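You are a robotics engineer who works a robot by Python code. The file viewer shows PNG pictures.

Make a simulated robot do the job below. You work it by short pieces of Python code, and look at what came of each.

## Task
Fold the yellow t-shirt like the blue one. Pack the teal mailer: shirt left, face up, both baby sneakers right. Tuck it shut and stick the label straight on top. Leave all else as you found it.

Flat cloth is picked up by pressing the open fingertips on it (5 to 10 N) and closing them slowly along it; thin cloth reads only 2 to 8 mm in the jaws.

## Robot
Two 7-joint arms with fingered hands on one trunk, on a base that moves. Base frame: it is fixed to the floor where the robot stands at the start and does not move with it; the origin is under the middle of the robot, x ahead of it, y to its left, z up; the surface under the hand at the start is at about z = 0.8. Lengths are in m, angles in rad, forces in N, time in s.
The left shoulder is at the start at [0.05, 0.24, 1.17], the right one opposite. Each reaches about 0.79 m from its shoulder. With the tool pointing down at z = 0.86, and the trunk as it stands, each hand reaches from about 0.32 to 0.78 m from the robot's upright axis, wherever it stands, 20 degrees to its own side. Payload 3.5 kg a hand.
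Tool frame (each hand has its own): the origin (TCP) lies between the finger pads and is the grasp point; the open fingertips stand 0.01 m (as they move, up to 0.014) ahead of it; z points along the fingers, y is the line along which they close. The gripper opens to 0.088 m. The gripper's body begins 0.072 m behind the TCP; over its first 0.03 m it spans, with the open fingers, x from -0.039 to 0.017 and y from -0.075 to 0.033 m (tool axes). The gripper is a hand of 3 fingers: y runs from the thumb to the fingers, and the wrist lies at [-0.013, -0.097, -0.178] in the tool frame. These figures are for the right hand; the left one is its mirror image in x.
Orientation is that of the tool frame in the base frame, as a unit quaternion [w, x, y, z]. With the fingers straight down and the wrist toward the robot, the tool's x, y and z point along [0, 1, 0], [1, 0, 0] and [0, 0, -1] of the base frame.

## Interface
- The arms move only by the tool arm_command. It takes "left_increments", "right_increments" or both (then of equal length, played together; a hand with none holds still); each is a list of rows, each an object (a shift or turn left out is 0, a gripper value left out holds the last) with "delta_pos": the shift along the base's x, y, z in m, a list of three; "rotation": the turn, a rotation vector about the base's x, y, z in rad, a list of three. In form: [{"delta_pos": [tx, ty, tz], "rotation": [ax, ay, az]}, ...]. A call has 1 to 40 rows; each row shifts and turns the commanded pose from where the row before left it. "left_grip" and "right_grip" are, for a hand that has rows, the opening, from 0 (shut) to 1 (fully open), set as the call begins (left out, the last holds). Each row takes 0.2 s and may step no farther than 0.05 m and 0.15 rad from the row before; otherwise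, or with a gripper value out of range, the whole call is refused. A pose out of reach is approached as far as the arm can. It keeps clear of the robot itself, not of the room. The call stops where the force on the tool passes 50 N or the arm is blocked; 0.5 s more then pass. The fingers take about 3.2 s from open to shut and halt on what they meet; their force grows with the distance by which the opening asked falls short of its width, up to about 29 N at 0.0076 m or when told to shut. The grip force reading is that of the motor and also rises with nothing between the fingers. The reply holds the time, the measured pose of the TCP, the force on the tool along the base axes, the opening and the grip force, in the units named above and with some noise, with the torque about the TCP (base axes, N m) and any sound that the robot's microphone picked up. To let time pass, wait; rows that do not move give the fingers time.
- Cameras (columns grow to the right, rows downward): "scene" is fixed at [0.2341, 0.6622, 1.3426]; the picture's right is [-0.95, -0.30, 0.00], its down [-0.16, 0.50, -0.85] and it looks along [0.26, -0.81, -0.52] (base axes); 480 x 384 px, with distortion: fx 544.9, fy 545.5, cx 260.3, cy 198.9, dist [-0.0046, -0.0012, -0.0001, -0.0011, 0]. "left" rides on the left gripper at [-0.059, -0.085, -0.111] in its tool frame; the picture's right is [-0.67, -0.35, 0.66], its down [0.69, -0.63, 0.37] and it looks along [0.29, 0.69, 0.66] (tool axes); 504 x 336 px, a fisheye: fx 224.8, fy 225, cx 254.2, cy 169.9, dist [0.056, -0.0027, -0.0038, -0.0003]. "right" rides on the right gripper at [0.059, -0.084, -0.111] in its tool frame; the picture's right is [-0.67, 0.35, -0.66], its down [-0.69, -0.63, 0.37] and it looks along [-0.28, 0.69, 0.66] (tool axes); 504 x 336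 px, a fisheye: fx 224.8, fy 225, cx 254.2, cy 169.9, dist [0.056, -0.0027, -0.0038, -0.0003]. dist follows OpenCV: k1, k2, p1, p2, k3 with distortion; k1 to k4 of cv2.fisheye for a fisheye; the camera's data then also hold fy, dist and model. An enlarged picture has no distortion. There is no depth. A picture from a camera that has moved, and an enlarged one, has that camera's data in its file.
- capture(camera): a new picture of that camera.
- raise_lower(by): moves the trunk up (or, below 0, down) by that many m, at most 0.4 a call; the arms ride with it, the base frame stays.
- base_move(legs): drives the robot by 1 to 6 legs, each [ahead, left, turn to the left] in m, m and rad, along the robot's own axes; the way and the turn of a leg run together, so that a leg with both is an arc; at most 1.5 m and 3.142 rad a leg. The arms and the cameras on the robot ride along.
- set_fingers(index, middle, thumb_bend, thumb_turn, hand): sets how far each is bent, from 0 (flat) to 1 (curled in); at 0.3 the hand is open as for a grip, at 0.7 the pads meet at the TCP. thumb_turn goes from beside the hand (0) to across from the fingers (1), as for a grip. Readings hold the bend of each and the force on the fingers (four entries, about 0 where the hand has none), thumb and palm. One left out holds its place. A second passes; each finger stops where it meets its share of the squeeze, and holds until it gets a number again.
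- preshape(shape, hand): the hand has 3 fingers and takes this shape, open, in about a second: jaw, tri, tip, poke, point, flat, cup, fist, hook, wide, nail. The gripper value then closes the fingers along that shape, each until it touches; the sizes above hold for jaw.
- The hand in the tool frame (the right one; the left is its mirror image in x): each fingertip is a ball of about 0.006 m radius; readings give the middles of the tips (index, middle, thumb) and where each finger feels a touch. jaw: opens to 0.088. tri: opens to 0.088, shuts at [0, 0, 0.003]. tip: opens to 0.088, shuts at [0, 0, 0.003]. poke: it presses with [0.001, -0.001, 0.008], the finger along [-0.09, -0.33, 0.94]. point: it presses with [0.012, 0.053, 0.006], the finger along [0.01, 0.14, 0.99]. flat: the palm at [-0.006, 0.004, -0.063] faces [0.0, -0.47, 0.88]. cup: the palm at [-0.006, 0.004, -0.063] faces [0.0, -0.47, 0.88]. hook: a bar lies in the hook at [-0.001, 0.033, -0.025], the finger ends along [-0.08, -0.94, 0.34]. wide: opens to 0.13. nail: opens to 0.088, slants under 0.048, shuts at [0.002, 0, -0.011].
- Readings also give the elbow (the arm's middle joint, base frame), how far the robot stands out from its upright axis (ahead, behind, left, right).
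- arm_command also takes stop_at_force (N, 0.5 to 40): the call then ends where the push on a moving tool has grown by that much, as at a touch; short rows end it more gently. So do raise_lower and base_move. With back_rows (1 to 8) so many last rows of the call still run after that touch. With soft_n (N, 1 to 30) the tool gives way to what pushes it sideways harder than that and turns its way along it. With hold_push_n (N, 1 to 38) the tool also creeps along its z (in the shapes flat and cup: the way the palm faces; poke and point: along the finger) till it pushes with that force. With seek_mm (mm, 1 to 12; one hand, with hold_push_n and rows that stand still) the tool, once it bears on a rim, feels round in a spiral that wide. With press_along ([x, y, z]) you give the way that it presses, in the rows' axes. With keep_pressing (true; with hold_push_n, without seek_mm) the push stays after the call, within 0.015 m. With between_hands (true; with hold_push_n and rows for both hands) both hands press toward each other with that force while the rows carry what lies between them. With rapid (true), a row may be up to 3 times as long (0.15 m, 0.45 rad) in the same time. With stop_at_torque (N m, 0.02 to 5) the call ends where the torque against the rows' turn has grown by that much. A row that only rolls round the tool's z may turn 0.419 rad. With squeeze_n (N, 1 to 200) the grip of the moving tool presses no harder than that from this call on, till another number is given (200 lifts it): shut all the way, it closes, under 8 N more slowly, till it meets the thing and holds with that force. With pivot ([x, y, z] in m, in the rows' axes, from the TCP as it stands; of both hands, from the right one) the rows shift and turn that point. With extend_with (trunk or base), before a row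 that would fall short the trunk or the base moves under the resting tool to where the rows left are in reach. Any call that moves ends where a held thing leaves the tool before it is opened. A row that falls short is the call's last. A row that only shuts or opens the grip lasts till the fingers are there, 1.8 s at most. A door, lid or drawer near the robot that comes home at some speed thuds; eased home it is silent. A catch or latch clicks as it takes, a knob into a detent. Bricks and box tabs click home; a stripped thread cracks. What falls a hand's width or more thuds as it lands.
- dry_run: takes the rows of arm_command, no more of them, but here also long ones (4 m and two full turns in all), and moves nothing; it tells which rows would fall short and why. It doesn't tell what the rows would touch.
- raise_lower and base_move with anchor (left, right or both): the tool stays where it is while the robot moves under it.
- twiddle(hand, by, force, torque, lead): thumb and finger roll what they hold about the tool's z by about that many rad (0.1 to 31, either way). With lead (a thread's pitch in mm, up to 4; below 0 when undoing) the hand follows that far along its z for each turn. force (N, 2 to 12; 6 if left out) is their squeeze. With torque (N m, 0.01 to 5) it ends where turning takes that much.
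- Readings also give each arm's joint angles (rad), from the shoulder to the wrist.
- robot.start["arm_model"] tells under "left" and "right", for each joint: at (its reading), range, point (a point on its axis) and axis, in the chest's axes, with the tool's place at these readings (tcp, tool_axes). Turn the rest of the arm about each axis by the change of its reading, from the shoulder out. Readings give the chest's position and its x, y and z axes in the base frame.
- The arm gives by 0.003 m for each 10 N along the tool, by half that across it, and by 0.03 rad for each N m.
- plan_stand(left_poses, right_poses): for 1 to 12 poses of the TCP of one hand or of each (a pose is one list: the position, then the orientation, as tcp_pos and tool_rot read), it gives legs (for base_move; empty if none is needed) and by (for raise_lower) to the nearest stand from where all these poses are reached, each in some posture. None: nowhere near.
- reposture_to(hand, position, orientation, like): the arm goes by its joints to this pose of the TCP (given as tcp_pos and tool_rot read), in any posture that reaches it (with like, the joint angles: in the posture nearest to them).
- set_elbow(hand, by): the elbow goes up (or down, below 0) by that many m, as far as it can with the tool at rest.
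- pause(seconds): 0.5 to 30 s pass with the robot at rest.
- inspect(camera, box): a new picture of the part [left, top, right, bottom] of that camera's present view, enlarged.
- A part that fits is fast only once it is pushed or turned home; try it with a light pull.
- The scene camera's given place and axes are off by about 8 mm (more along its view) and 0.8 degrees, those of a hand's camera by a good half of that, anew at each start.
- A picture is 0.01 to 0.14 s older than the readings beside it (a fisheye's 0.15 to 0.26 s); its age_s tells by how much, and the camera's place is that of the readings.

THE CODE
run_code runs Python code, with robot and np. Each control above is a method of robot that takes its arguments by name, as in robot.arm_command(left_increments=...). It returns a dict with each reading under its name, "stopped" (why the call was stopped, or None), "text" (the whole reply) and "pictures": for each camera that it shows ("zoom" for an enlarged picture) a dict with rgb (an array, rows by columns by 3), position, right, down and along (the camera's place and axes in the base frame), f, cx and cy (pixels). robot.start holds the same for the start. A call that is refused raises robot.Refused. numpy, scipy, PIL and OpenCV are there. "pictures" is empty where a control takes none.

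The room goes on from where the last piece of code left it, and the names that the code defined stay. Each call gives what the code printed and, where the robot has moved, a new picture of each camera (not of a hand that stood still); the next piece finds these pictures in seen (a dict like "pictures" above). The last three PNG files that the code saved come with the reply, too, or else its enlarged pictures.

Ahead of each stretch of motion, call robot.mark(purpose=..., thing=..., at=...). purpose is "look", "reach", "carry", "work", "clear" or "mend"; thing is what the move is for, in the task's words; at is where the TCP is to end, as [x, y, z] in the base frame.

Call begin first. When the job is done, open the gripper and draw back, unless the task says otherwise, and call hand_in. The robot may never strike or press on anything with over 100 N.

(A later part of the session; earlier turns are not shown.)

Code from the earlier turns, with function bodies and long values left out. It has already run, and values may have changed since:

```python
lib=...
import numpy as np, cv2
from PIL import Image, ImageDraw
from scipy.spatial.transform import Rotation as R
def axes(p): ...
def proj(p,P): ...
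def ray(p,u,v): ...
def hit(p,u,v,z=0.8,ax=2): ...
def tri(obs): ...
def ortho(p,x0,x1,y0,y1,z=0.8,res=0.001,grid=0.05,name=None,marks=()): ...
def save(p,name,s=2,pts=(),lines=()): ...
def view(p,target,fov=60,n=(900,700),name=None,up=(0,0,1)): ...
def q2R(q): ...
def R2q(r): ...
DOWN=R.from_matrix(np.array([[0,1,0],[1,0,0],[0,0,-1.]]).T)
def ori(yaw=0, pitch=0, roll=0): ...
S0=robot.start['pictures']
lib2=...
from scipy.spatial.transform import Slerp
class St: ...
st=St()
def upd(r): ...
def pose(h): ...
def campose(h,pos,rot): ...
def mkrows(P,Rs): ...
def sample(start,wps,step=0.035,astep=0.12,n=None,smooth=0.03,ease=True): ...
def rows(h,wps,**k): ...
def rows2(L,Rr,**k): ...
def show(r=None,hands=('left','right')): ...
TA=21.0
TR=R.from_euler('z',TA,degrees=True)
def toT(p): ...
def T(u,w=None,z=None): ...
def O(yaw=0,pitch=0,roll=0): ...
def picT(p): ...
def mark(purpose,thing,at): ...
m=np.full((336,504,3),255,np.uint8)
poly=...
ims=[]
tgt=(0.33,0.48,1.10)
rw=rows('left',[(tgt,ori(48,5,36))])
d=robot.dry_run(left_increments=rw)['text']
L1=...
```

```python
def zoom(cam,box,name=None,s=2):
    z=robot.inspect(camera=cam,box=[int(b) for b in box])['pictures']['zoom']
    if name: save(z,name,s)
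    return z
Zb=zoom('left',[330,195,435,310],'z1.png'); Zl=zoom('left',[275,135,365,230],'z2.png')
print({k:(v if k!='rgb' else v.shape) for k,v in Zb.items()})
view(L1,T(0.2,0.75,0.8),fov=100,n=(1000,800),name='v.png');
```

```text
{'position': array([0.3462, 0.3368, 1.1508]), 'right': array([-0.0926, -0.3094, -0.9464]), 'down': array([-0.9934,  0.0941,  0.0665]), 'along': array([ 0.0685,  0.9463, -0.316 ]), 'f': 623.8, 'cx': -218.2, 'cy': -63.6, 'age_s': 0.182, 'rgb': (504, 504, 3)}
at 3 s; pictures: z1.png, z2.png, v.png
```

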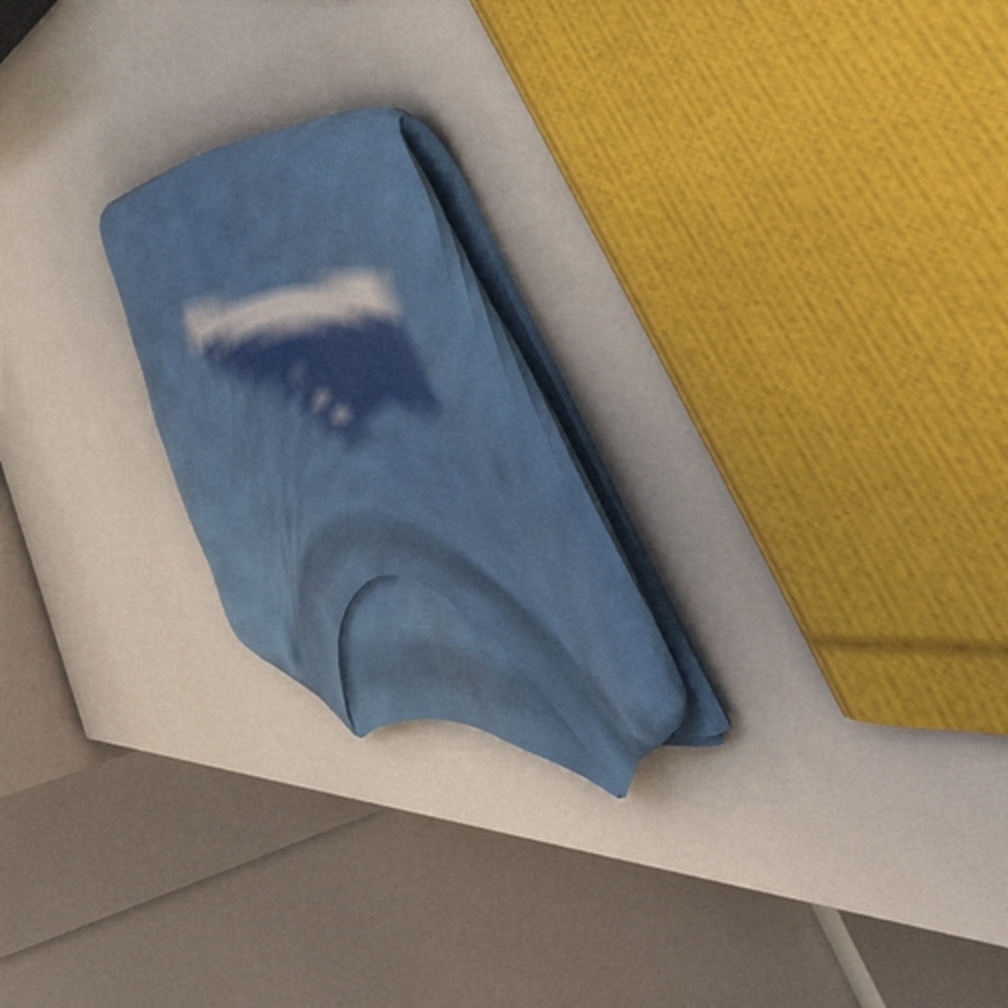

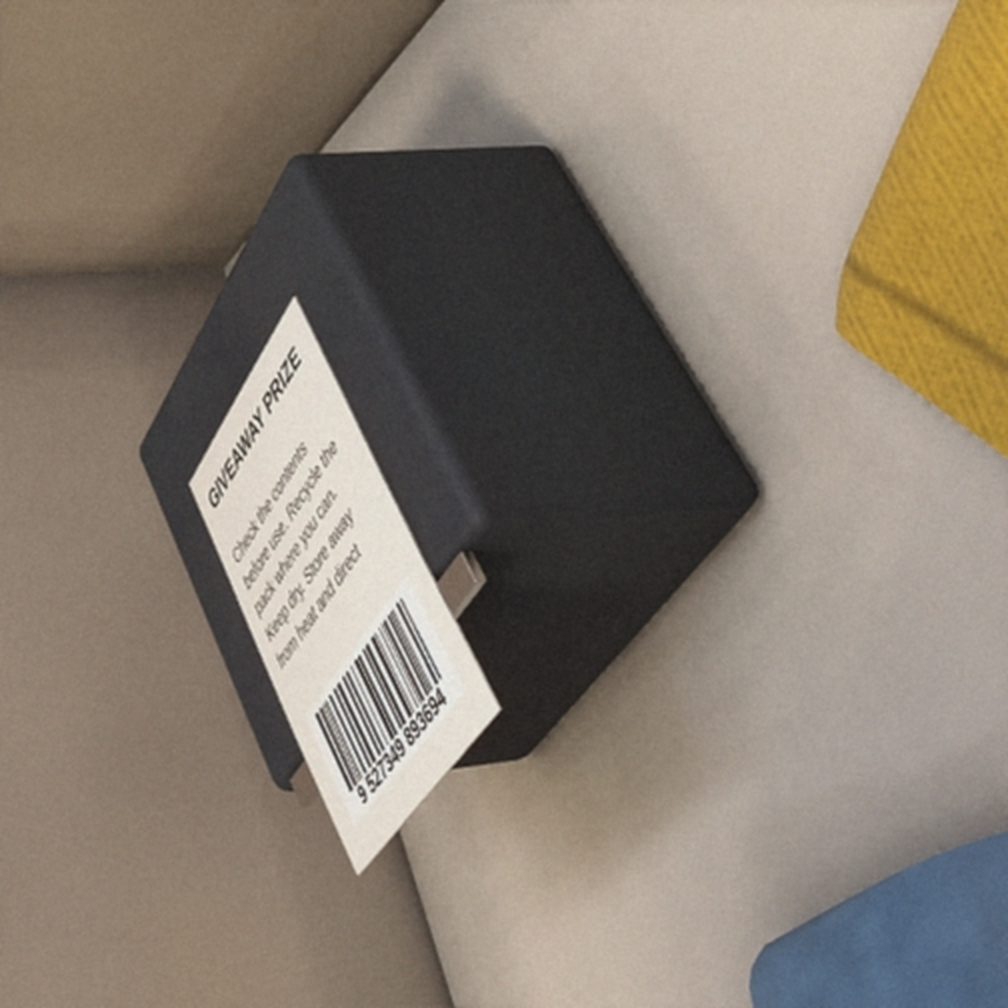

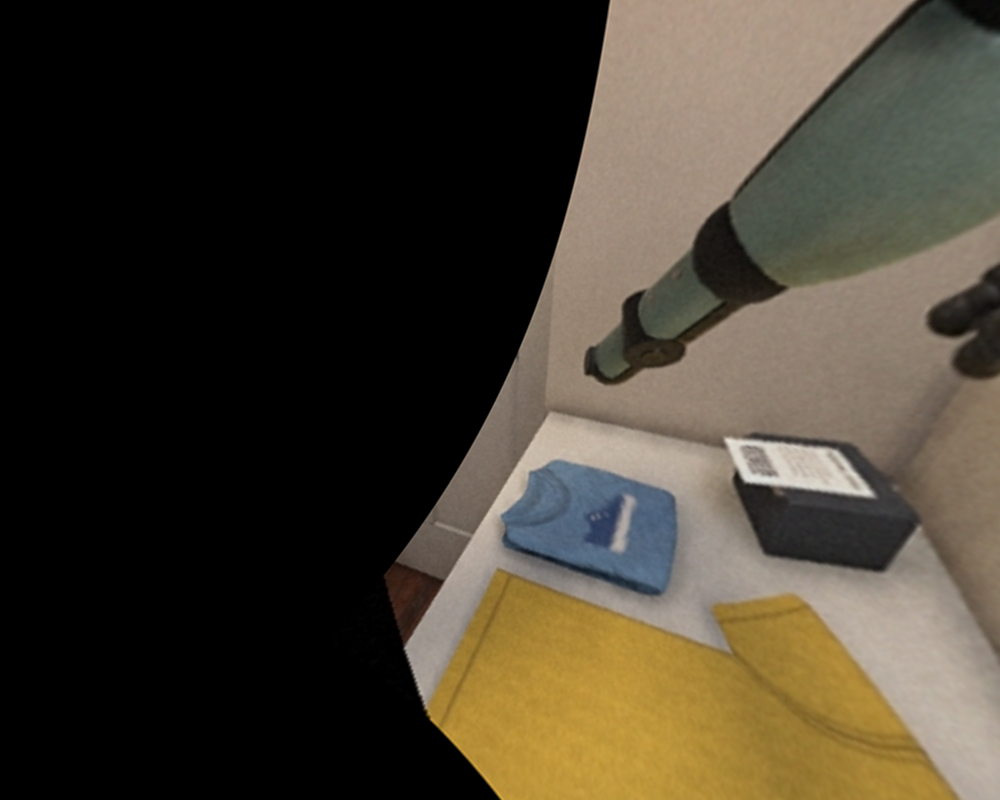

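```python
Zf=zoom('left',[390,285,490,336],'z1.png')
LT=picT(L1)
for uv in [(1350,917),(1362,1005)]: print('floor',hit(LT,uv[0]/3,uv[1]/3,0.0))
for uv in [(1005,915),(750,1005),(1100,990),(1263,925),(1277,990)]: print('wall w=.76',hit(LT,uv[0]/3,uv[1]/3,0.76,1))
Zy=zoom('left',[340,0,504,300],None)
ortho(picT(Zy),0.25,0.78,0.1,0.70,res=0.0005,name='o1.png');
ortho(picT(Zb),0.25,0.55,0.4,0.70,z=0.815,res=0.0004,name='o2.png');
```

```text
floor [-0.06789572  0.90490323  0.        ]
floor [-0.24751452  0.90883764  0.        ]
wall w=.76 [0.28145282 0.76       0.79412223]
wall w=.76 [0.27637133 0.76       1.0425395 ]
wall w=.76 [0.16549322 0.76       0.70442751]
wall w=.76 [0.12015067 0.76       0.43435507]
wall w=.76 [0.0280026  0.76       0.43062153]
at 3 s; pictures: z1.png, o1.png, o2.png
```

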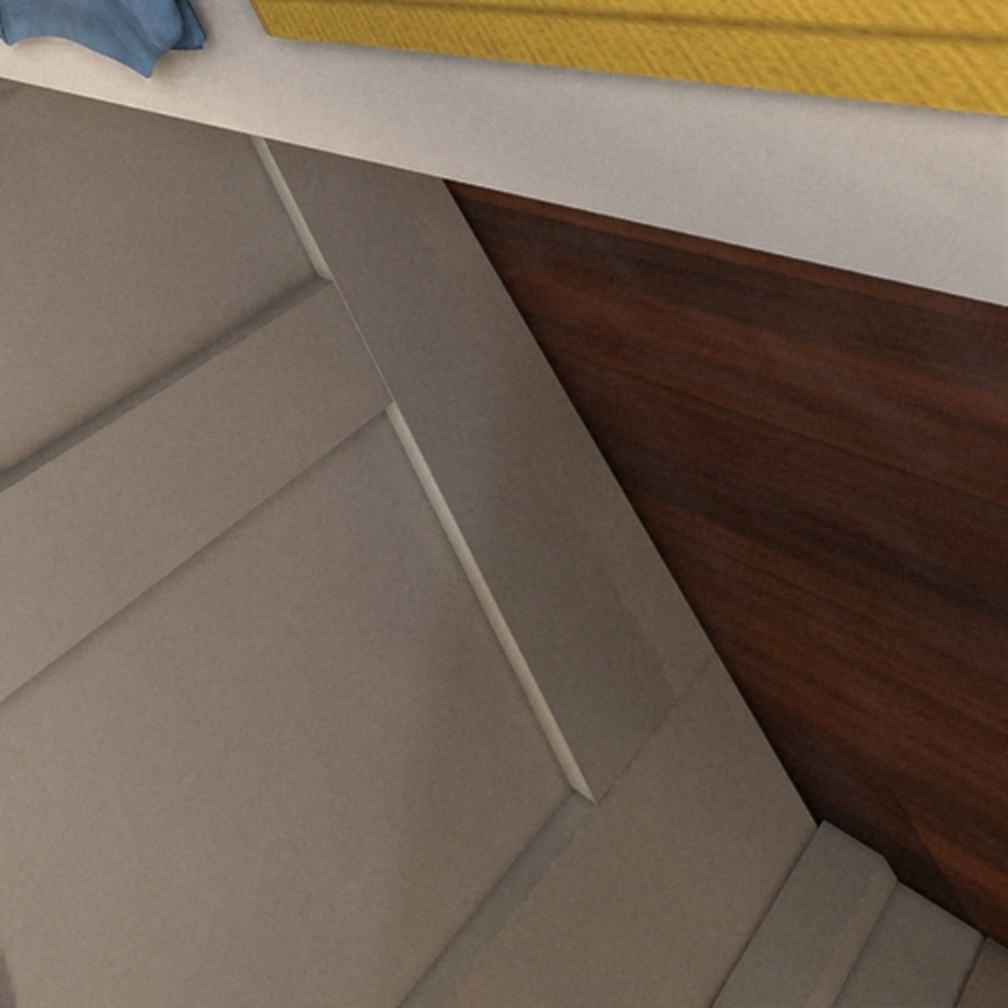

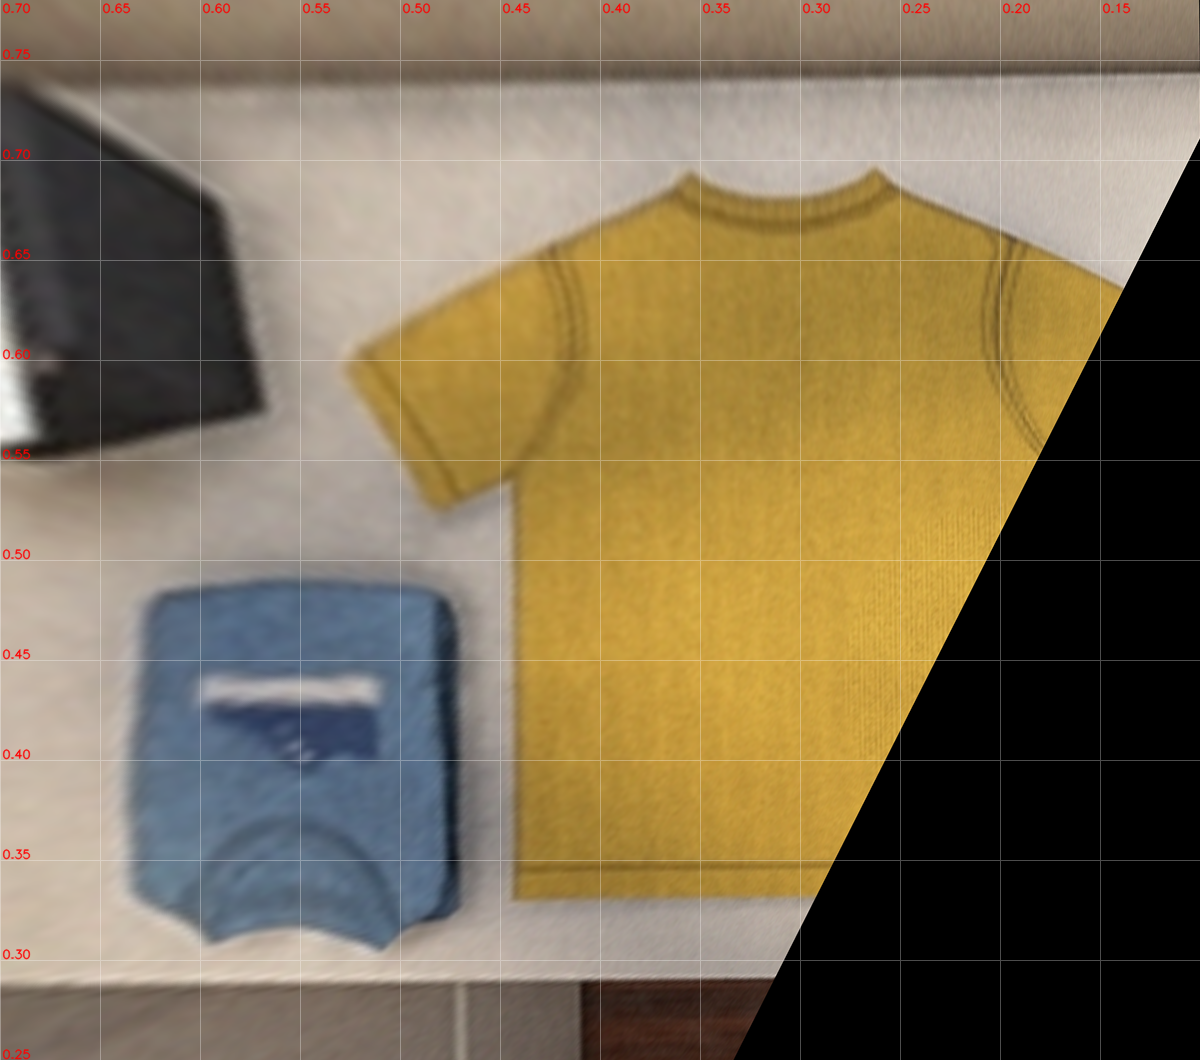

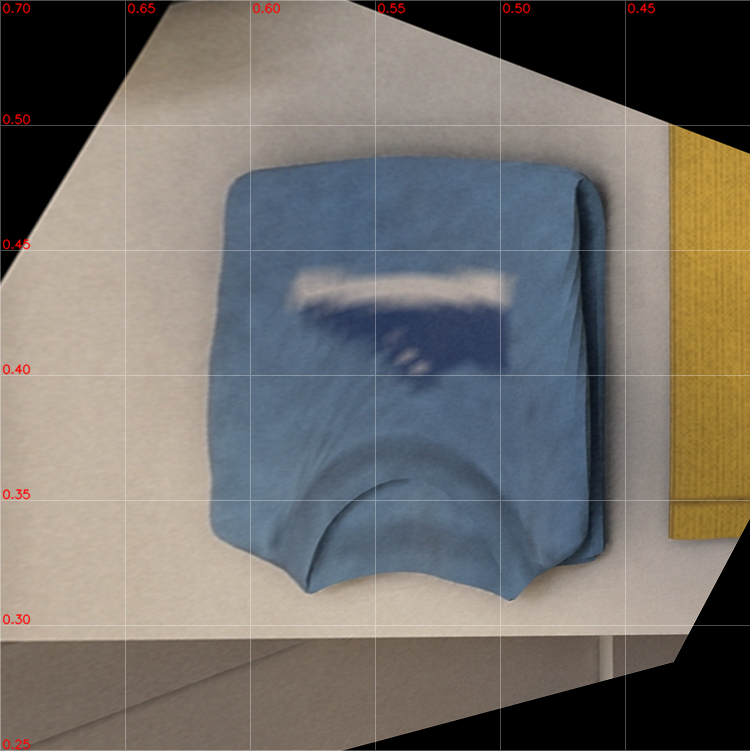

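```python
s0,l0,r0=picT(S0['scene']),picT(S0['left']),picT(S0['right'])
def px(u,v,s): return ((u+.5)/s-.5,(v+.5)/s-.5)
for n,o in dict(
 Lflap_out_top=[(s0,*px(209,463,2)),(l0,*px(333,311,3))],
 Lflap_in_top=[(s0,*px(220,368,2)),(l0,*px(378,90,3))],
 Lnotch=[(s0,*px(221,350,2)),(l0,*px(362,73,3))],
 Lhinge=[(s0,*px(266,652,2)),(l0,*px(818,418,3))],
 Rnotch=[(s0,*px(296,178,2)),(r0,*px(777,148,3))],
 Rnotch2=[(s0,*px(283,177,2)),(r0,*px(765,131,3))],
 Rhinge=[(s0,*px(313,396,2)),(r0,*px(485,495,3))],
 FLtop=[(s0,*px(608,638,2)),(l0,*px(1366,680,3))],
 FLbot=[(s0,*px(604,717,2)),(l0,*px(1343,709,3))],
 inBR=[(s0,*px(320,466,2)),(l0,*px(1124,64,3)),(r0,*px(424,541,3))],
 logo=[(s0,*px(272,455,2)),(l0,*px(815,108,3))],
 T=[(l0,*px(1176,281,3)),(r0,*px(93,520,3))],
 S=[(l0,*px(1240,84,3)),(r0,*px(350,652,3))],
).items():
    X,e=tri(o); print(n,np.round(X,4),np.round(e,4))
```

```text
Lflap_out_top [0.5807 0.097  1.0443] [0.0021 0.0021]
Lflap_in_top [0.5821 0.0373 1.0652] [0.0045 0.0045]
Lnotch [0.581  0.0352 1.073 ] [0.0032 0.0032]
Lhinge [0.584  0.0391 0.8609] [0.0003 0.0003]
Rnotch [ 0.5778 -0.2386  1.0655] [0.0042 0.0042]
Rnotch2 [ 0.5862 -0.236   1.0655] [0.0023 0.0023]
Rhinge [ 0.5812 -0.2493  0.8652] [0.0043 0.0043]
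FLtop [0.3674 0.0443 0.8643] [0.0067 0.0067]
FLbot [0.3677 0.0435 0.7937] [0.0059 0.0059]
inBR [ 0.5754 -0.2412  0.803 ] [0.0089 0.0074 0.0051]
logo [ 0.5843 -0.0597  0.941 ] [0.0019 0.0019]
T [ 0.4986 -0.0908  0.8069] [0.0105 0.0105]
S [ 0.497  -0.2222  0.809 ] [0.0052 0.0052]
at 3 s; pictures: none, as the robot has not moved
```

```python
def longrows(h,wps):
    P=[pose(h)[0]]+[np.array(p,float) for p,r in wps]; Rs=[pose(h)[1]]+[r for p,r in wps]
    return mkrows(P,Rs)
def V(u,w,z,u0,w0): return np.array([u-u0,w-w0,z])
for u0 in (-0.03,-0.08):
  for yl,yr in ((-90,90),(-70,70)):
    v=lambda u,w,z: V(u,w,z,u0,0.31)
    Lw=[(v(.36,.45,.98),ori(-60)),(v(.35,.425,.812),ori(yl)),(v(.35,.385,.855),ori(yl)),(v(.35,.34,.815),ori(yl)),(v(.40,.34,.92),ori(yl)),(v(.57,.14,.9),ori(yl)),(v(.57,.14,.812),ori(yl)),(v(.57,.24,.92),ori(yl)),(v(.57,.35,.82),ori(yl,20))]
    Rw=[(v(.42,.25,1.0),ori(60)),(v(.58,.495,.812),ori(yr)),(v(.58,.385,.92),ori(yr)),(v(.58,.27,.82),ori(yr,20)),(v(.5,.15,.92),ori(yr)),(v(.35,.195,.9),ori(yr)),(v(.35,.195,.812),ori(yr)),(v(.35,.24,.855),ori(yr)),(v(.35,.28,.815),ori(yr))]
    d=robot.dry_run(left_increments=longrows('left',Lw),right_increments=longrows('right',Rw))
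    print(u0,yl,d['text'],'\n')
print(d.keys())
```

```text
-0.03 -90 left hand would fall short: row 1, 6, 7, 8, 9 (row 1: joint 4, 6 at its end (1 is at the shoulder); short by 0.225 m and 1.187 rad; the last pose is in reach with the trunk moved by -0.1 m; with extend_with the robot looks for a place from which the rows are in reach)
right hand would fall short: row 2, 3, 4 (row 2: the arm is stretched; short by 0.082 m and 0.122 rad; another posture of the arm reaches the last pose; with extend_with the robot looks for a place from which the rows are in reach)
left fingertips at the last pose, as now bent (base frame): [[0.595, -0.007, 0.834], [0.609, -0.008, 0.834], [0.6, 0.087, 0.801]]
right fingertips at the last pose, as now bent (base frame): [[0.374, 0.018, 0.815], [0.388, 0.019, 0.814], [0.379, -0.081, 0.815]] 

-0.03 -70 left hand would fall short: row 1, 6, 7, 8 (row 1: joint 4, 6 at its end (1 is at the shoulder); short by 0.225 m and 1.187 rad; another posture of the arm reaches the last pose; with extend_with the robot looks for a place from which the rows are in reach)
right hand would fall short: row 2, 3 (row 2: the arm is stretched; short by 0.059 m and 0.017 rad; another posture of the arm reaches the last pose; with extend_with the robot looks for a place from which the rows are in reach)
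left fingertips at the last pose, as now bent (base frame): [[0.611, -0.005, 0.834], [0.625, -0.002, 0.834], [0.584, 0.084, 0.801]]
right fingertips at the last pose, as now bent (base frame): [[0.391, 0.017, 0.815], [0.405, 0.013, 0.814], [0.362, -0.078, 0.815]] 

-0.08 -90 left hand would fall short: row 6, 7, 8, 9 (row 6: the arm is stretched; short by 0.098 m and 0.0 rad; the last pose is in reach with the trunk moved by -0.15 m; with extend_with the robot looks for a place from which the rows are in reach)
right hand would fall short: row 2, 3, 4, 5 (row 2: the arm is stretched; short by 0.128 m and 0.192 rad; another posture of the arm reaches the last pose; with extend_with the robot looks for a place from which the rows are in reach)
left fingertips at the last pose, as now bent (base frame): [[0.645, -0.007, 0.834], [0.659, -0.008, 0.834], [0.65, 0.087, 0.801]]
right fingertips at the last pose, as now bent (base frame): [[0.424, 0.018, 0.815], [0.438, 0.019, 0.814], [0.429, -0.081, 0.815]] 

-0.08 -70 left hand would fall short: row 6, 7, 8 (row 6: the arm is stretched; short by 0.065 m and 0.0 rad; another posture of the arm reaches the last pose; with extend_with the robot looks for a place from which the rows are in reach)
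right hand would fall short: row 2, 3, 4 (row 2: the arm is stretched; short by 0.108 m and 0.052 rad; another posture of the arm reaches the last pose; with extend_with the robot looks for a place from which the rows are in reach)
left fingertips at the last pose, as now bent (base frame): [[0.661, -0.005, 0.834], [0.675, -0.002, 0.834], [0.634, 0.084, 0.801]]
right fingertips at the last pose, as now bent (base frame): [[0.441, 0.017, 0.815], [0.455, 0.013, 0.814], [0.412, -0.078, 0.815]] 

dict_keys(['stopped', 'text', 'left hand would fall short', 'right hand would fall short', 'left fingertips at the last pose, as now bent (base frame)', 'right fingertips at the last pose, as now bent (base frame)', 'pictures'])
at 3 s; pictures: scene
```

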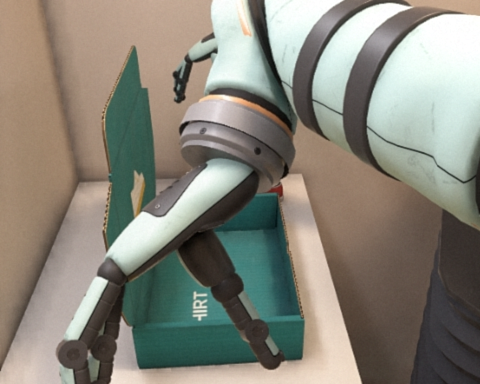

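```python
lib3 = r'''
from scipy.optimize import least_squares
AM=robot.start['arm_model']
def rod(a,t):
    K=np.array([[0,-a[2],a[1]],[a[2],0,-a[0]],[-a[1],a[0],0]]); return np.eye(3)+np.sin(t)*K+(1-np.cos(t))*K@K
def chest(r=None):
    r=r or st.r
    return np.array(r['chest position']),np.array(r['chest axes']).T
def fk(h,q,ch=None):
    m=AM[h]; M=np.eye(3); t=np.zeros(3); pts=[]
    for i in range(7):
        a=np.array(m['axis'][i]); a/=np.linalg.norm(a); p=np.array(m['point'][i])
        pts.append(M@p+t)
        Q=rod(a,q[i]-m['at'][i]); t=M@(p-Q@p)+t; M=M@Q
    c,C=ch if ch is not None else chest()
    return c+C@(M@np.array(m['tcp'])+t), C@M@np.array(m['tool_axes']).T, np.array([c+C@p for p in pts])
def ik(h,p,rot,q0,ch=None,wq=0.01,mg=0.03):
    lo,hi=np.array(AM[h]['range']).T; q0=np.clip(q0,lo+mg+1e-4,hi-mg-1e-4); Rm=rot.as_matrix()
    def f(q):
        a,B,_=fk(h,q,ch); return np.concatenate([(a-p)*5,R.from_matrix(B@Rm.T).as_rotvec(),wq*(q-q0)])
    s=least_squares(f,q0,bounds=(lo+mg,hi-mg),max_nfev=60)
    return s.x,np.linalg.norm(s.fun[:3])/5,np.linalg.norm(s.fun[3:6])
'''
open('lib3.py','w').write(lib3); exec(lib3)
for h in ('left','right'):
    q=np.array(st.r[h+'_joint angles']); a,B,pts=fk(h,q); print(h,q,a,pose(h)[0],'\n',np.round(toT(pts),3))
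print(st.r['text'])
def pl(p,r): return [float(x) for x in p]+R2q(r)
for yl,yr in ((-90,90),(-60,60)):
    Lp=[pl(T(.58,.495,.812),O(yl)),pl(T(.58,.27,.82),O(yl)),pl(T(.35,.195+.23,.812),O(yl))]
    Rp=[pl(T(.58,.125,.812),O(yr)),pl(T(.58,.35,.82),O(yr)),pl(T(.35,.425,.812),O(yr))]
    print(robot.plan_stand(left_poses=Lp,right_poses=Rp)['text'])
```

```text
left [ 0.82   1.845 -0.529  2.328  2.327 -2.779  2.464] [0.32570297 0.47789405 1.10487716] [0.3289 0.4787 1.1025] 
 [[0.103 0.147 1.169]
 [0.141 0.202 1.173]
 [0.176 0.282 1.198]
 [0.284 0.454 1.26 ]
 [0.344 0.379 1.263]
 [0.416 0.199 1.249]
 [0.438 0.237 1.216]]
right [ 0.953 -0.23   0.112  1.778  0.593 -2.438  1.009] [ 0.54949022 -0.09089972  1.02623232] [ 0.552  -0.0897  1.0237] 
 [[-0.021 -0.177  1.169]
 [-0.028 -0.243  1.175]
 [ 0.036 -0.235  1.112]
 [ 0.205 -0.22   0.984]
 [ 0.279 -0.231  1.044]
 [ 0.386 -0.259  1.204]
 [ 0.416 -0.27   1.16 ]]
t: 3.3
left_tcp_pos: [0.3289, 0.4787, 1.1025]
left_tool_rot: [-0.274, 0.354, 0.882, 0.149]
left_force: [1.1, 0.7, -0.9]
left_ft_torque: [0.27, 0.05, -0.03]
left_grip_width: 0.0877
left_finger_force: 0.0
left_shape: jaw
left_bend: [0.3, 0.3, 0.3, 0.97]
left_finger forces: [0.1, 0.1, 0.0, 0.0, 0.1, 0.1]
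left_fingertips: [[-0.005, 0.0498, 0.0012], [0.0089, 0.0495, 0.0036], [0.0001, -0.0503, 0.0005]]
left_joint angles: [0.82, 1.845, -0.529, 2.328, 2.327, -2.779, 2.464]
left_elbow: [0.103, 0.525, 1.2601]
right_tcp_pos: [0.552, -0.0897, 1.0237]
right_tool_rot: [0.0, 0.708, 0.707, -0.001]
right_force: [0.4, -0.1, 0.9]
right_ft_torque: [0.05, 0.03, -0.03]
right_grip_width: 0.0877
right_finger_force: 0.0
right_shape: jaw
right_bend: [0.3, 0.3, 0.3, 0.97]
right_finger forces: [0.0, 0.0, 0.0, 0.1, 0.0, 0.1]
right_fingertips: [[0.0045, 0.0495, 0.0015], [-0.009, 0.0502, 0.0033], [0.0004, -0.0502, 0.0013]]
right_joint angles: [0.953, -0.23, 0.112, 1.778, 0.593, -2.438, 1.009]
right_elbow: [0.27, -0.133, 0.984]
left joints allow a turn about the tool's z of: [0.0, 0.0]
trunk travel left (down, up): [-0.249, 0.206]
robot x, y, heading: [-0.002, -0.0018, 0.002]
stands out: [0.62, 0.23, 0.6, 0.32]
chest position: [0.0071, 0.0018, 1.1723]
chest axes: [[0.9933, -0.0002, -0.1157], [0.0, 1.0, -0.0015], [0.1157, 0.0015, 0.9933]]
legs: [[0.0, 0.225, 0.0], [0.0, 0.0, 0.524]]
by: -0.1
legs: [[0.075, 0.15, 0.0], [0.0, 0.0, 0.524]]
by: -0.1
at 3 s; pictures: scene
```

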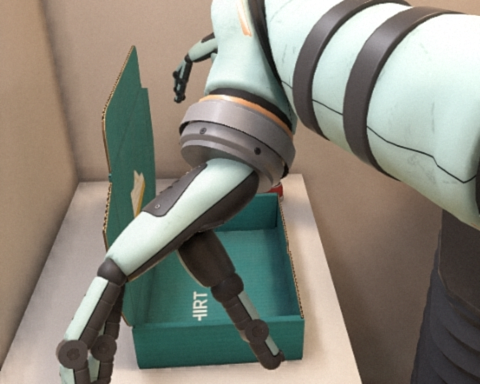

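```python
c0,C0=chest(robot.start)
def vchest(u0,w0,dz=0,yaw=0):
    Rz=(TR*R.from_euler('z',yaw,degrees=True)).as_matrix()
    return T(u0,w0,0)+Rz@(c0+[0,0,dz]), Rz@C0
QS={'left':np.array(robot.start['left_joint angles']),'right':np.array(robot.start['left_joint angles'])}
print(AM['left']['range'])
def chk(h,wps,ch,q=None,verbose=True):
    q=QS[h] if q is None else q; out=[]
    for p,o in wps:
        q,e,a=ik(h,T(p),O(*o),q,ch); pts=fk(h,q,ch)[2]
        out.append((q,e,a))
        if verbose: print('  ',h,p,o,'err %.3f %.2f'%(e,a),np.round(q,2),'elb',np.round(toT(pts[3]),2),'wr',np.round(toT(pts[5]),2))
    return out
for u0,dz in ((0.0,-0.1),(0.0,0.0),(-0.04,-0.1)):
    ch=vchest(u0,0.31,dz); print(u0,dz)
    chk('left',[((.57,.49,.812),(-60,)),((.57,.385,.92),(-75,)),((.57,.27,.82),(-90,)),((.35,.195,.812),(-90,)),((.35,.28,.815),(-90,)),((.66,.36,.812),(-45,))],ch)
```

```text
[[-1.15192, 2.96706], [-0.40143, 2.56563], [-2.56563, 2.56563], [0.03491, 2.51327], [-2.86234, 2.86234], [-2.86234, 2.86234], [-3.00197, 3.00197]]
0.0 -0.1
   left (0.57, 0.49, 0.812) (-60,) err 0.000 0.00 [ 0.81  0.22  0.16  1.43  1.43 -2.12 -0.08] elb [0.27 0.59 0.86] wr [0.53 0.58 0.99]
   left (0.57, 0.385, 0.92) (-75,) err 0.000 0.00 [ 1.11  0.19  0.01  1.32  1.7  -2.32  0.13] elb [0.33 0.55 0.94] wr [0.56 0.48 1.1 ]
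   left (0.57, 0.27, 0.82) (-90,) err 0.000 0.00 [ 1.18 -0.01 -0.12  0.88  1.43 -1.89 -0.44] elb [0.32 0.48 0.94] wr [0.58 0.37 1.  ]
   left (0.35, 0.195, 0.812) (-90,) err 0.000 0.00 [ 0.71 -0.06 -0.61  1.81  1.41 -2.06  0.28] elb [0.23 0.49 0.83] wr [0.36 0.29 0.99]
   left (0.35, 0.28, 0.815) (-90,) err 0.000 0.00 [ 0.64  0.16 -0.53  2.02  1.63 -2.14  0.32] elb [0.22 0.56 0.82] wr [0.36 0.38 0.99]
   left (0.66, 0.36, 0.812) (-45,) err 0.000 0.00 [ 1.18  0.25 -0.4   0.89  1.23 -1.38  0.05] elb [0.34 0.55 0.95] wr [0.6  0.44 0.99]
0.0 0.0
   left (0.57, 0.49, 0.812) (-60,) err 0.000 0.00 [ 0.71  0.23  0.07  1.25  1.27 -1.75 -0.4 ] elb [0.25 0.59 0.94] wr [0.53 0.58 0.99]
   left (0.57, 0.385, 0.92) (-75,) err 0.000 0.00 [ 0.95  0.16 -0.05  1.27  1.49 -2.03 -0.17] elb [0.3  0.55 0.99] wr [0.56 0.48 1.1 ]
   left (0.57, 0.27, 0.82) (-90,) err 0.000 0.00 [ 1.15 -0.04 -0.16  0.59  1.31 -1.56 -0.79] elb [0.32 0.47 1.03] wr [0.58 0.37 1.  ]
   left (0.35, 0.195, 0.812) (-90,) err 0.000 0.00 [ 0.49 -0.11 -0.61  1.65  1.14 -1.81 -0.12] elb [0.17 0.49 0.9 ] wr [0.36 0.29 0.99]
   left (0.35, 0.28, 0.815) (-90,) err 0.000 0.00 [ 0.4   0.07 -0.52  1.86  1.33 -1.93 -0.11] elb [0.16 0.55 0.89] wr [0.36 0.38 0.99]
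   left (0.66, 0.36, 0.812) (-45,) err 0.000 0.00 [ 1.15  0.15 -0.38  0.57  1.14 -1.07 -0.27] elb [0.33 0.52 1.04] wr [0.6  0.44 0.99]
-0.04 -0.1
   left (0.57, 0.49, 0.812) (-60,) err 0.000 0.00 [ 0.93  0.26  0.14  1.18  1.36 -1.97 -0.23] elb [0.26 0.59 0.9 ] wr [0.53 0.58 0.99]
   left (0.57, 0.385, 0.92) (-75,) err 0.000 0.00 [ 1.24  0.18  0.07  1.05  1.56 -2.19 -0.09] elb [0.31 0.53 0.97] wr [0.56 0.48 1.1 ]
   left (0.57, 0.27, 0.82) (-90,) err 0.001 0.00 [ 1.5   0.   -0.06  0.24  1.38 -1.6  -0.83] elb [0.31 0.46 1.03] wr [0.58 0.37 1.  ]
   left (0.35, 0.195, 0.812) (-90,) err 0.000 0.00 [ 0.85  0.03 -0.62  1.67  1.46 -1.89  0.18] elb [0.23 0.51 0.86] wr [0.36 0.29 0.99]
   left (0.35, 0.28, 0.815) (-90,) err 0.000 0.00 [ 0.76  0.24 -0.55  1.88  1.64 -1.97  0.2 ] elb [0.22 0.58 0.85] wr [0.36 0.38 0.99]
   left (0.66, 0.36, 0.812) (-45,) err 0.002 0.01 [ 1.48  0.17 -0.58  0.23  1.5  -1.09 -0.35] elb [0.32 0.49 1.03] wr [0.6  0.44 0.99]
at 3 s; pictures: none, as the robot has not moved
```

```python
u0=0.02; v=lambda u,w,z: V(u,w,z,u0,0.31)
for via in ([((0.42,0.33,1.0),ori(10,5,12))],[((0.40,0.265,0.96),ori(0))],[]):
    a,b=rows2(via+[(v(.48,.47,.97),ori(-40))],[(v(.39,.22,.97),ori(50))],step=0.04,astep=0.135)
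    print(len(a),robot.dry_run(left_increments=a,right_increments=b)['text'],'\n')
Lw=[((0.40,0.265,0.96),ori(0)),(v(.48,.47,.97),ori(-40)),(v(.57,.49,.812),ori(-60)),(v(.57,.385,.92),ori(-75)),(v(.57,.27,.82),ori(-90)),(v(.45,.25,.92),ori(-90)),(v(.35,.195,.812),ori(-90)),(v(.35,.24,.855),ori(-90)),(v(.35,.28,.815),ori(-90)),(v(.5,.4,.92),ori(-70)),(v(.66,.36,.812),ori(-45))]
Rw=[((0.5,-0.09,1.0),ori(0)),(v(.39,.22,.97),ori(50)),(v(.35,.425,.812),ori(90)),(v(.35,.385,.855),ori(90)),(v(.35,.34,.815),ori(90)),(v(.42,.15,.92),ori(70)),(v(.56,.14,.812),ori(60)),(v(.56,.24,.92),ori(75)),(v(.56,.34,.82),ori(90)),(v(.5,.22,.92),ori(70)),(v(.66,.26,.812),ori(45))]
print(robot.dry_run(left_increments=longrows('left',Lw),right_increments=longrows('right',Rw))['text'])
```

```text
14 every row is in reach
left fingertips at the last pose, as now bent (base frame): [[0.494, 0.125, 0.967], [0.504, 0.135, 0.966], [0.421, 0.193, 0.968]]
right fingertips at the last pose, as now bent (base frame): [[0.397, -0.05, 0.969], [0.408, -0.058, 0.968], [0.337, -0.129, 0.97]] 

14 every row is in reach
left fingertips at the last pose, as now bent (base frame): [[0.494, 0.125, 0.967], [0.504, 0.135, 0.966], [0.422, 0.192, 0.968]]
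right fingertips at the last pose, as now bent (base frame): [[0.397, -0.05, 0.969], [0.408, -0.058, 0.968], [0.337, -0.129, 0.97]] 

13 every row is in reach
left fingertips at the last pose, as now bent (base frame): [[0.494, 0.125, 0.967], [0.504, 0.135, 0.966], [0.421, 0.193, 0.968]]
right fingertips at the last pose, as now bent (base frame): [[0.397, -0.05, 0.97], [0.408, -0.058, 0.969], [0.337, -0.129, 0.971]] 

every row is in reach
left fingertips at the last pose, as now bent (base frame): [[0.671, 0.012, 0.81], [0.682, 0.021, 0.809], [0.605, 0.085, 0.81]]
right fingertips at the last pose, as now bent (base frame): [[0.67, -0.013, 0.812], [0.681, -0.022, 0.811], [0.604, -0.086, 0.812]]
at 3 s; pictures: scene
```

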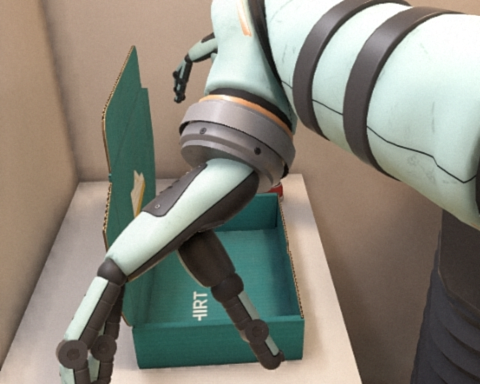

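```python
Zs1=zoom('right',[155,160,225,245]); Zs2=zoom('right',[150,270,230,336]); Zr0=zoom('right',[60,0,330,200]); Zr1=zoom('right',[0,100,200,336])
a,b=rows2([(v(.48,.47,.97),ori(-40))],[(v(.39,.22,.97),ori(50))],step=0.04,astep=0.135)
mark('reach','yellow t-shirt',T(.48,.47,.97))
r=upd(robot.arm_command(left_increments=a,right_increments=b,left_grip=0.42,right_grip=0.42)); show()
P2={c:robot.capture(camera=c)['pictures'][c] for c in ('left','right','scene')}
print(r['stands out'])
def leg_to(u,w,yawT=0):
    x,y,th=st.r['robot x, y, heading']; g=T(u,w,0)[:2]-[x,y]; dth=np.radians(TA+yawT)-th
    c,s=np.cos(th),np.sin(th); g=np.array([c*g[0]+s*g[1],-s*g[0]+c*g[1]])
    if abs(dth)>1e-3:
        M=np.array([[np.sin(dth),-(1-np.cos(dth))],[1-np.cos(dth),np.sin(dth)]])/dth; g=np.linalg.solve(M,g)
    return [float(g[0]),float(g[1]),float(dth)]
lg=leg_to(0.015,0.31); print(lg)
if r['stopped'] is None:
    r=upd(robot.base_move(legs=[lg])); show(); print(r['text']); print(toT([*r['robot x, y, heading'][:2],0]))
```

```text
t 6.3 stopped None base [-0.002, -0.0018, 0.002] trunk [-0.249, 0.206]
  left T [ 0.4857 -0.0156  0.9691] yaw/pitch/roll [-60.9   0.1  -0. ] F [-0.2  0.2  0.7] w 0.0375 gf 0.1 ff [0.0, 0.0, 0.0, 0.0, 0.0, 0.0] elbT [0.352 0.283 0.974]
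  right T [ 0.3131 -0.2164  0.9706] yaw/pitch/roll [29.  -0.1  0.1] F [0.4 0.3 0.1] w 0.0372 gf 0.0 ff [0.0, 0.0, 0.0, 0.0, 0.1, 0.1] elbT [ 0.084 -0.367  0.923]
[0.51, 0.23, 0.46, 0.38]
[-0.03935823017487887, 0.3107045749765612, 0.3645191429188092]
t 9.0 stopped None base [-0.0948, 0.2986, 0.365] trunk [-0.25, 0.205]
  left T [0.4776 0.4712 0.9692] yaw/pitch/roll [-39.8   0.2   0. ] F [-0.3  0.6  0.6] w 0.0375 gf 0.1 ff [0.0, 0.0, 0.0, 0.1, 0.1, 0.0] elbT [0.245 0.702 0.974]
  right T [0.3887 0.2213 0.9709] yaw/pitch/roll [49.9 -0.2  0.2] F [-0.  -0.3  1.1] w 0.0372 gf 0.1 ff [0.0, 0.0, 0.0, 0.1, 0.1, 0.0] elbT [ 0.228 -0.001  0.923]
t: 9.0
left_tcp_pos: [0.277, 0.6111, 0.9692]
left_tool_rot: [0.001, 0.813, 0.582, 0.001]
left_force: [-0.5, 0.5, 0.6]
left_ft_torque: [-0.06, -0.09, -0.1]
left_grip_width: 0.0375
left_finger_force: 0.1
left_shape: jaw
left_bend: [0.54, 0.53, 0.52, 1.0]
left_finger forces: [0.0, 0.0, 0.0, 0.1, 0.1, 0.0]
left_fingertips: [[-0.0054, 0.0237, 0.0026], [0.0092, 0.0259, 0.0028], [0.0005, -0.0252, 0.0023]]
left_joint angles: [0.632, 0.63, -0.222, 2.129, 1.559, -2.014, 0.808]
left_elbow: [-0.023, 0.743, 0.974]
right_tcp_pos: [0.2836, 0.3459, 0.9709]
right_tool_rot: [-0.002, 0.166, 0.986, -0.001]
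right_force: [0.1, -0.3, 1.1]
right_ft_torque: [0.0, -0.03, -0.1]
right_grip_width: 0.0372
right_finger_force: 0.1
right_shape: jaw
right_bend: [0.53, 0.53, 0.52, 1.0]
right_finger forces: [0.0, 0.0, 0.0, 0.1, 0.1, 0.0]
right_fingertips: [[0.005, 0.0239, 0.0032], [-0.0085, 0.0253, 0.0023], [0.0004, -0.0237, 0.0021]]
right_joint angles: [0.555, 0.33, -0.264, 2.386, 1.709, -2.478, 1.07]
right_elbow: [0.213, 0.081, 0.923]
the left forearm leant on something, up to 12 N
trunk travel left (down, up): [-0.25, 0.205]
robot x, y, heading: [-0.0948, 0.2986, 0.365]
stands out: [0.51, 0.26, 0.46, 0.38]
chest position: [-0.0885, 0.3, 1.1733]
chest axes: [[0.9274, 0.356, -0.1146], [-0.3584, 0.9336, -0.0002], [0.1069, 0.0413, 0.9934]]
[0.01850525 0.3127404  0.        ]
at 9 s; pictures: scene, right, left, 030_zoom.png, 031_zoom.png, 032_zoom.png
```

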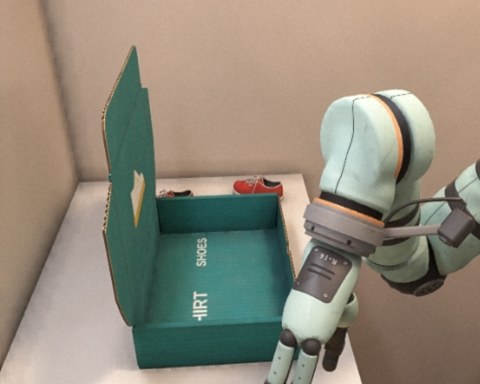

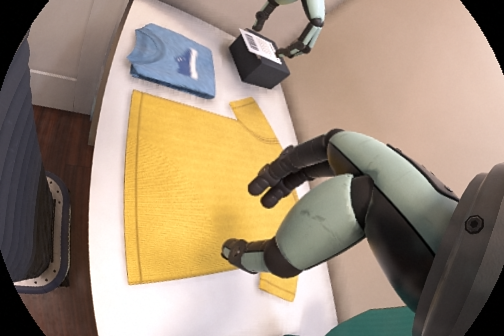

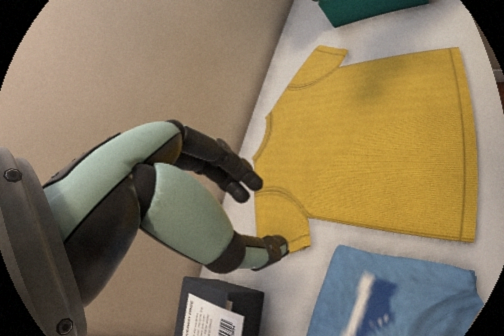

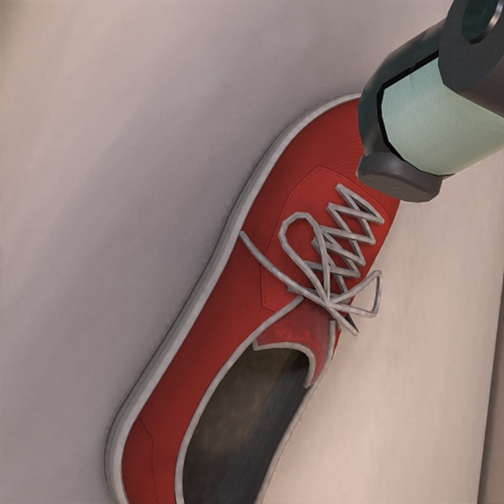

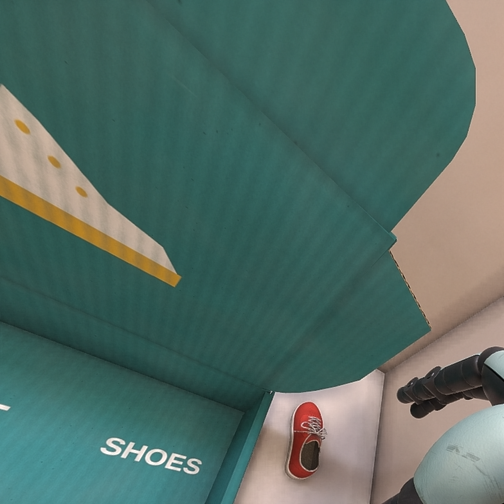

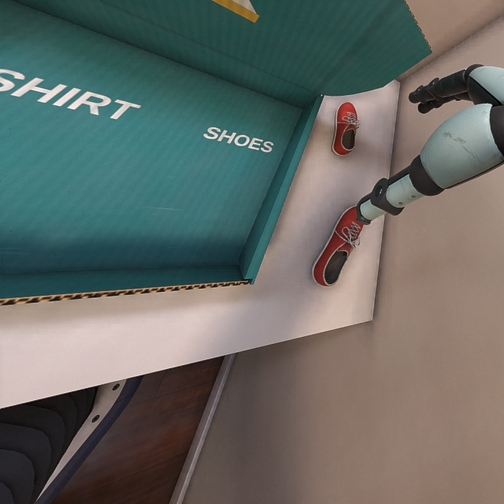

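```python
P3={c:robot.capture(camera=c)['pictures'][c] for c in ('left','right','scene')}
Zw=zoom('right',[30,0,330,150],'z1.png')
save(P3['right'],'r.png',3)
def swivel(h,p=None,rot=None,ch=None,q=None,n=12,d=0.08):
    if p is None: p,rot=pose(h)
    q=np.array(st.r[h+'_joint angles']) if q is None else q
    q=ik(h,p,rot,q,ch)[0]
    for s in (-1,1):
        qq=q.copy()
        for i in range(n):
            J=np.zeros((6,7)); a,B,_=fk(h,qq,ch)
            for j in range(7):
                e=qq.copy(); e[j]+=1e-4; a2,B2,_=fk(h,e,ch); J[:3,j]=(a2-a)/1e-4; J[3:,j]=R.from_matrix(B2@B.T).as_rotvec()/1e-4
            nv=np.linalg.svd(J)[2][-1]; 
            if (fk(h,qq+nv*1e-3,ch)[2][3][2]-fk(h,qq,ch)[2][3][2])*s<0: nv=-nv
            qq,e,a=ik(h,p,rot,qq+nv*d*2,ch)
            if i%2==1: print(s,np.round(qq,2),'elb',np.round(toT(fk(h,qq,ch)[2][3]),3),'err %.3f'%e)
swivel('left',n=8)
print(np.round(toT(fk('left',np.array(st.r['left_joint angles']))[2]),3))
```

```text
-1 [ 0.6   0.44 -0.1   2.12  1.56 -2.23  0.79] elb [0.241 0.655 0.944] err 0.000
-1 [ 0.59  0.25  0.02  2.12  1.58 -2.46  0.79] elb [0.239 0.605 0.925] err 0.000
-1 [ 0.61  0.06  0.14  2.12  1.59 -2.69  0.79] elb [0.237 0.553 0.918] err 0.000
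-1 [ 0.61  0.06  0.14  2.12  1.59 -2.69  0.79] elb [0.237 0.553 0.918] err 0.000
1 [ 0.68  0.8  -0.36  2.12  1.54 -1.79  0.8 ] elb [0.248 0.737 1.01 ] err 0.000
1 [ 0.77  0.96 -0.51  2.13  1.53 -1.58  0.81] elb [0.252 0.764 1.053] err 0.000
1 [ 0.88  1.1  -0.69  2.13  1.51 -1.38  0.82] elb [0.256 0.78  1.096] err 0.000
1 [ 1.03  1.2  -0.89  2.14  1.48 -1.21  0.83] elb [0.26  0.788 1.137] err 0.000
[[0.062 0.484 1.17 ]
 [0.074 0.55  1.173]
 [0.117 0.598 1.11 ]
 [0.245 0.701 0.974]
 [0.314 0.656 1.022]
 [0.408 0.542 1.149]
 [0.434 0.521 1.105]]
at 9 s; pictures: z1.png, r.png
```

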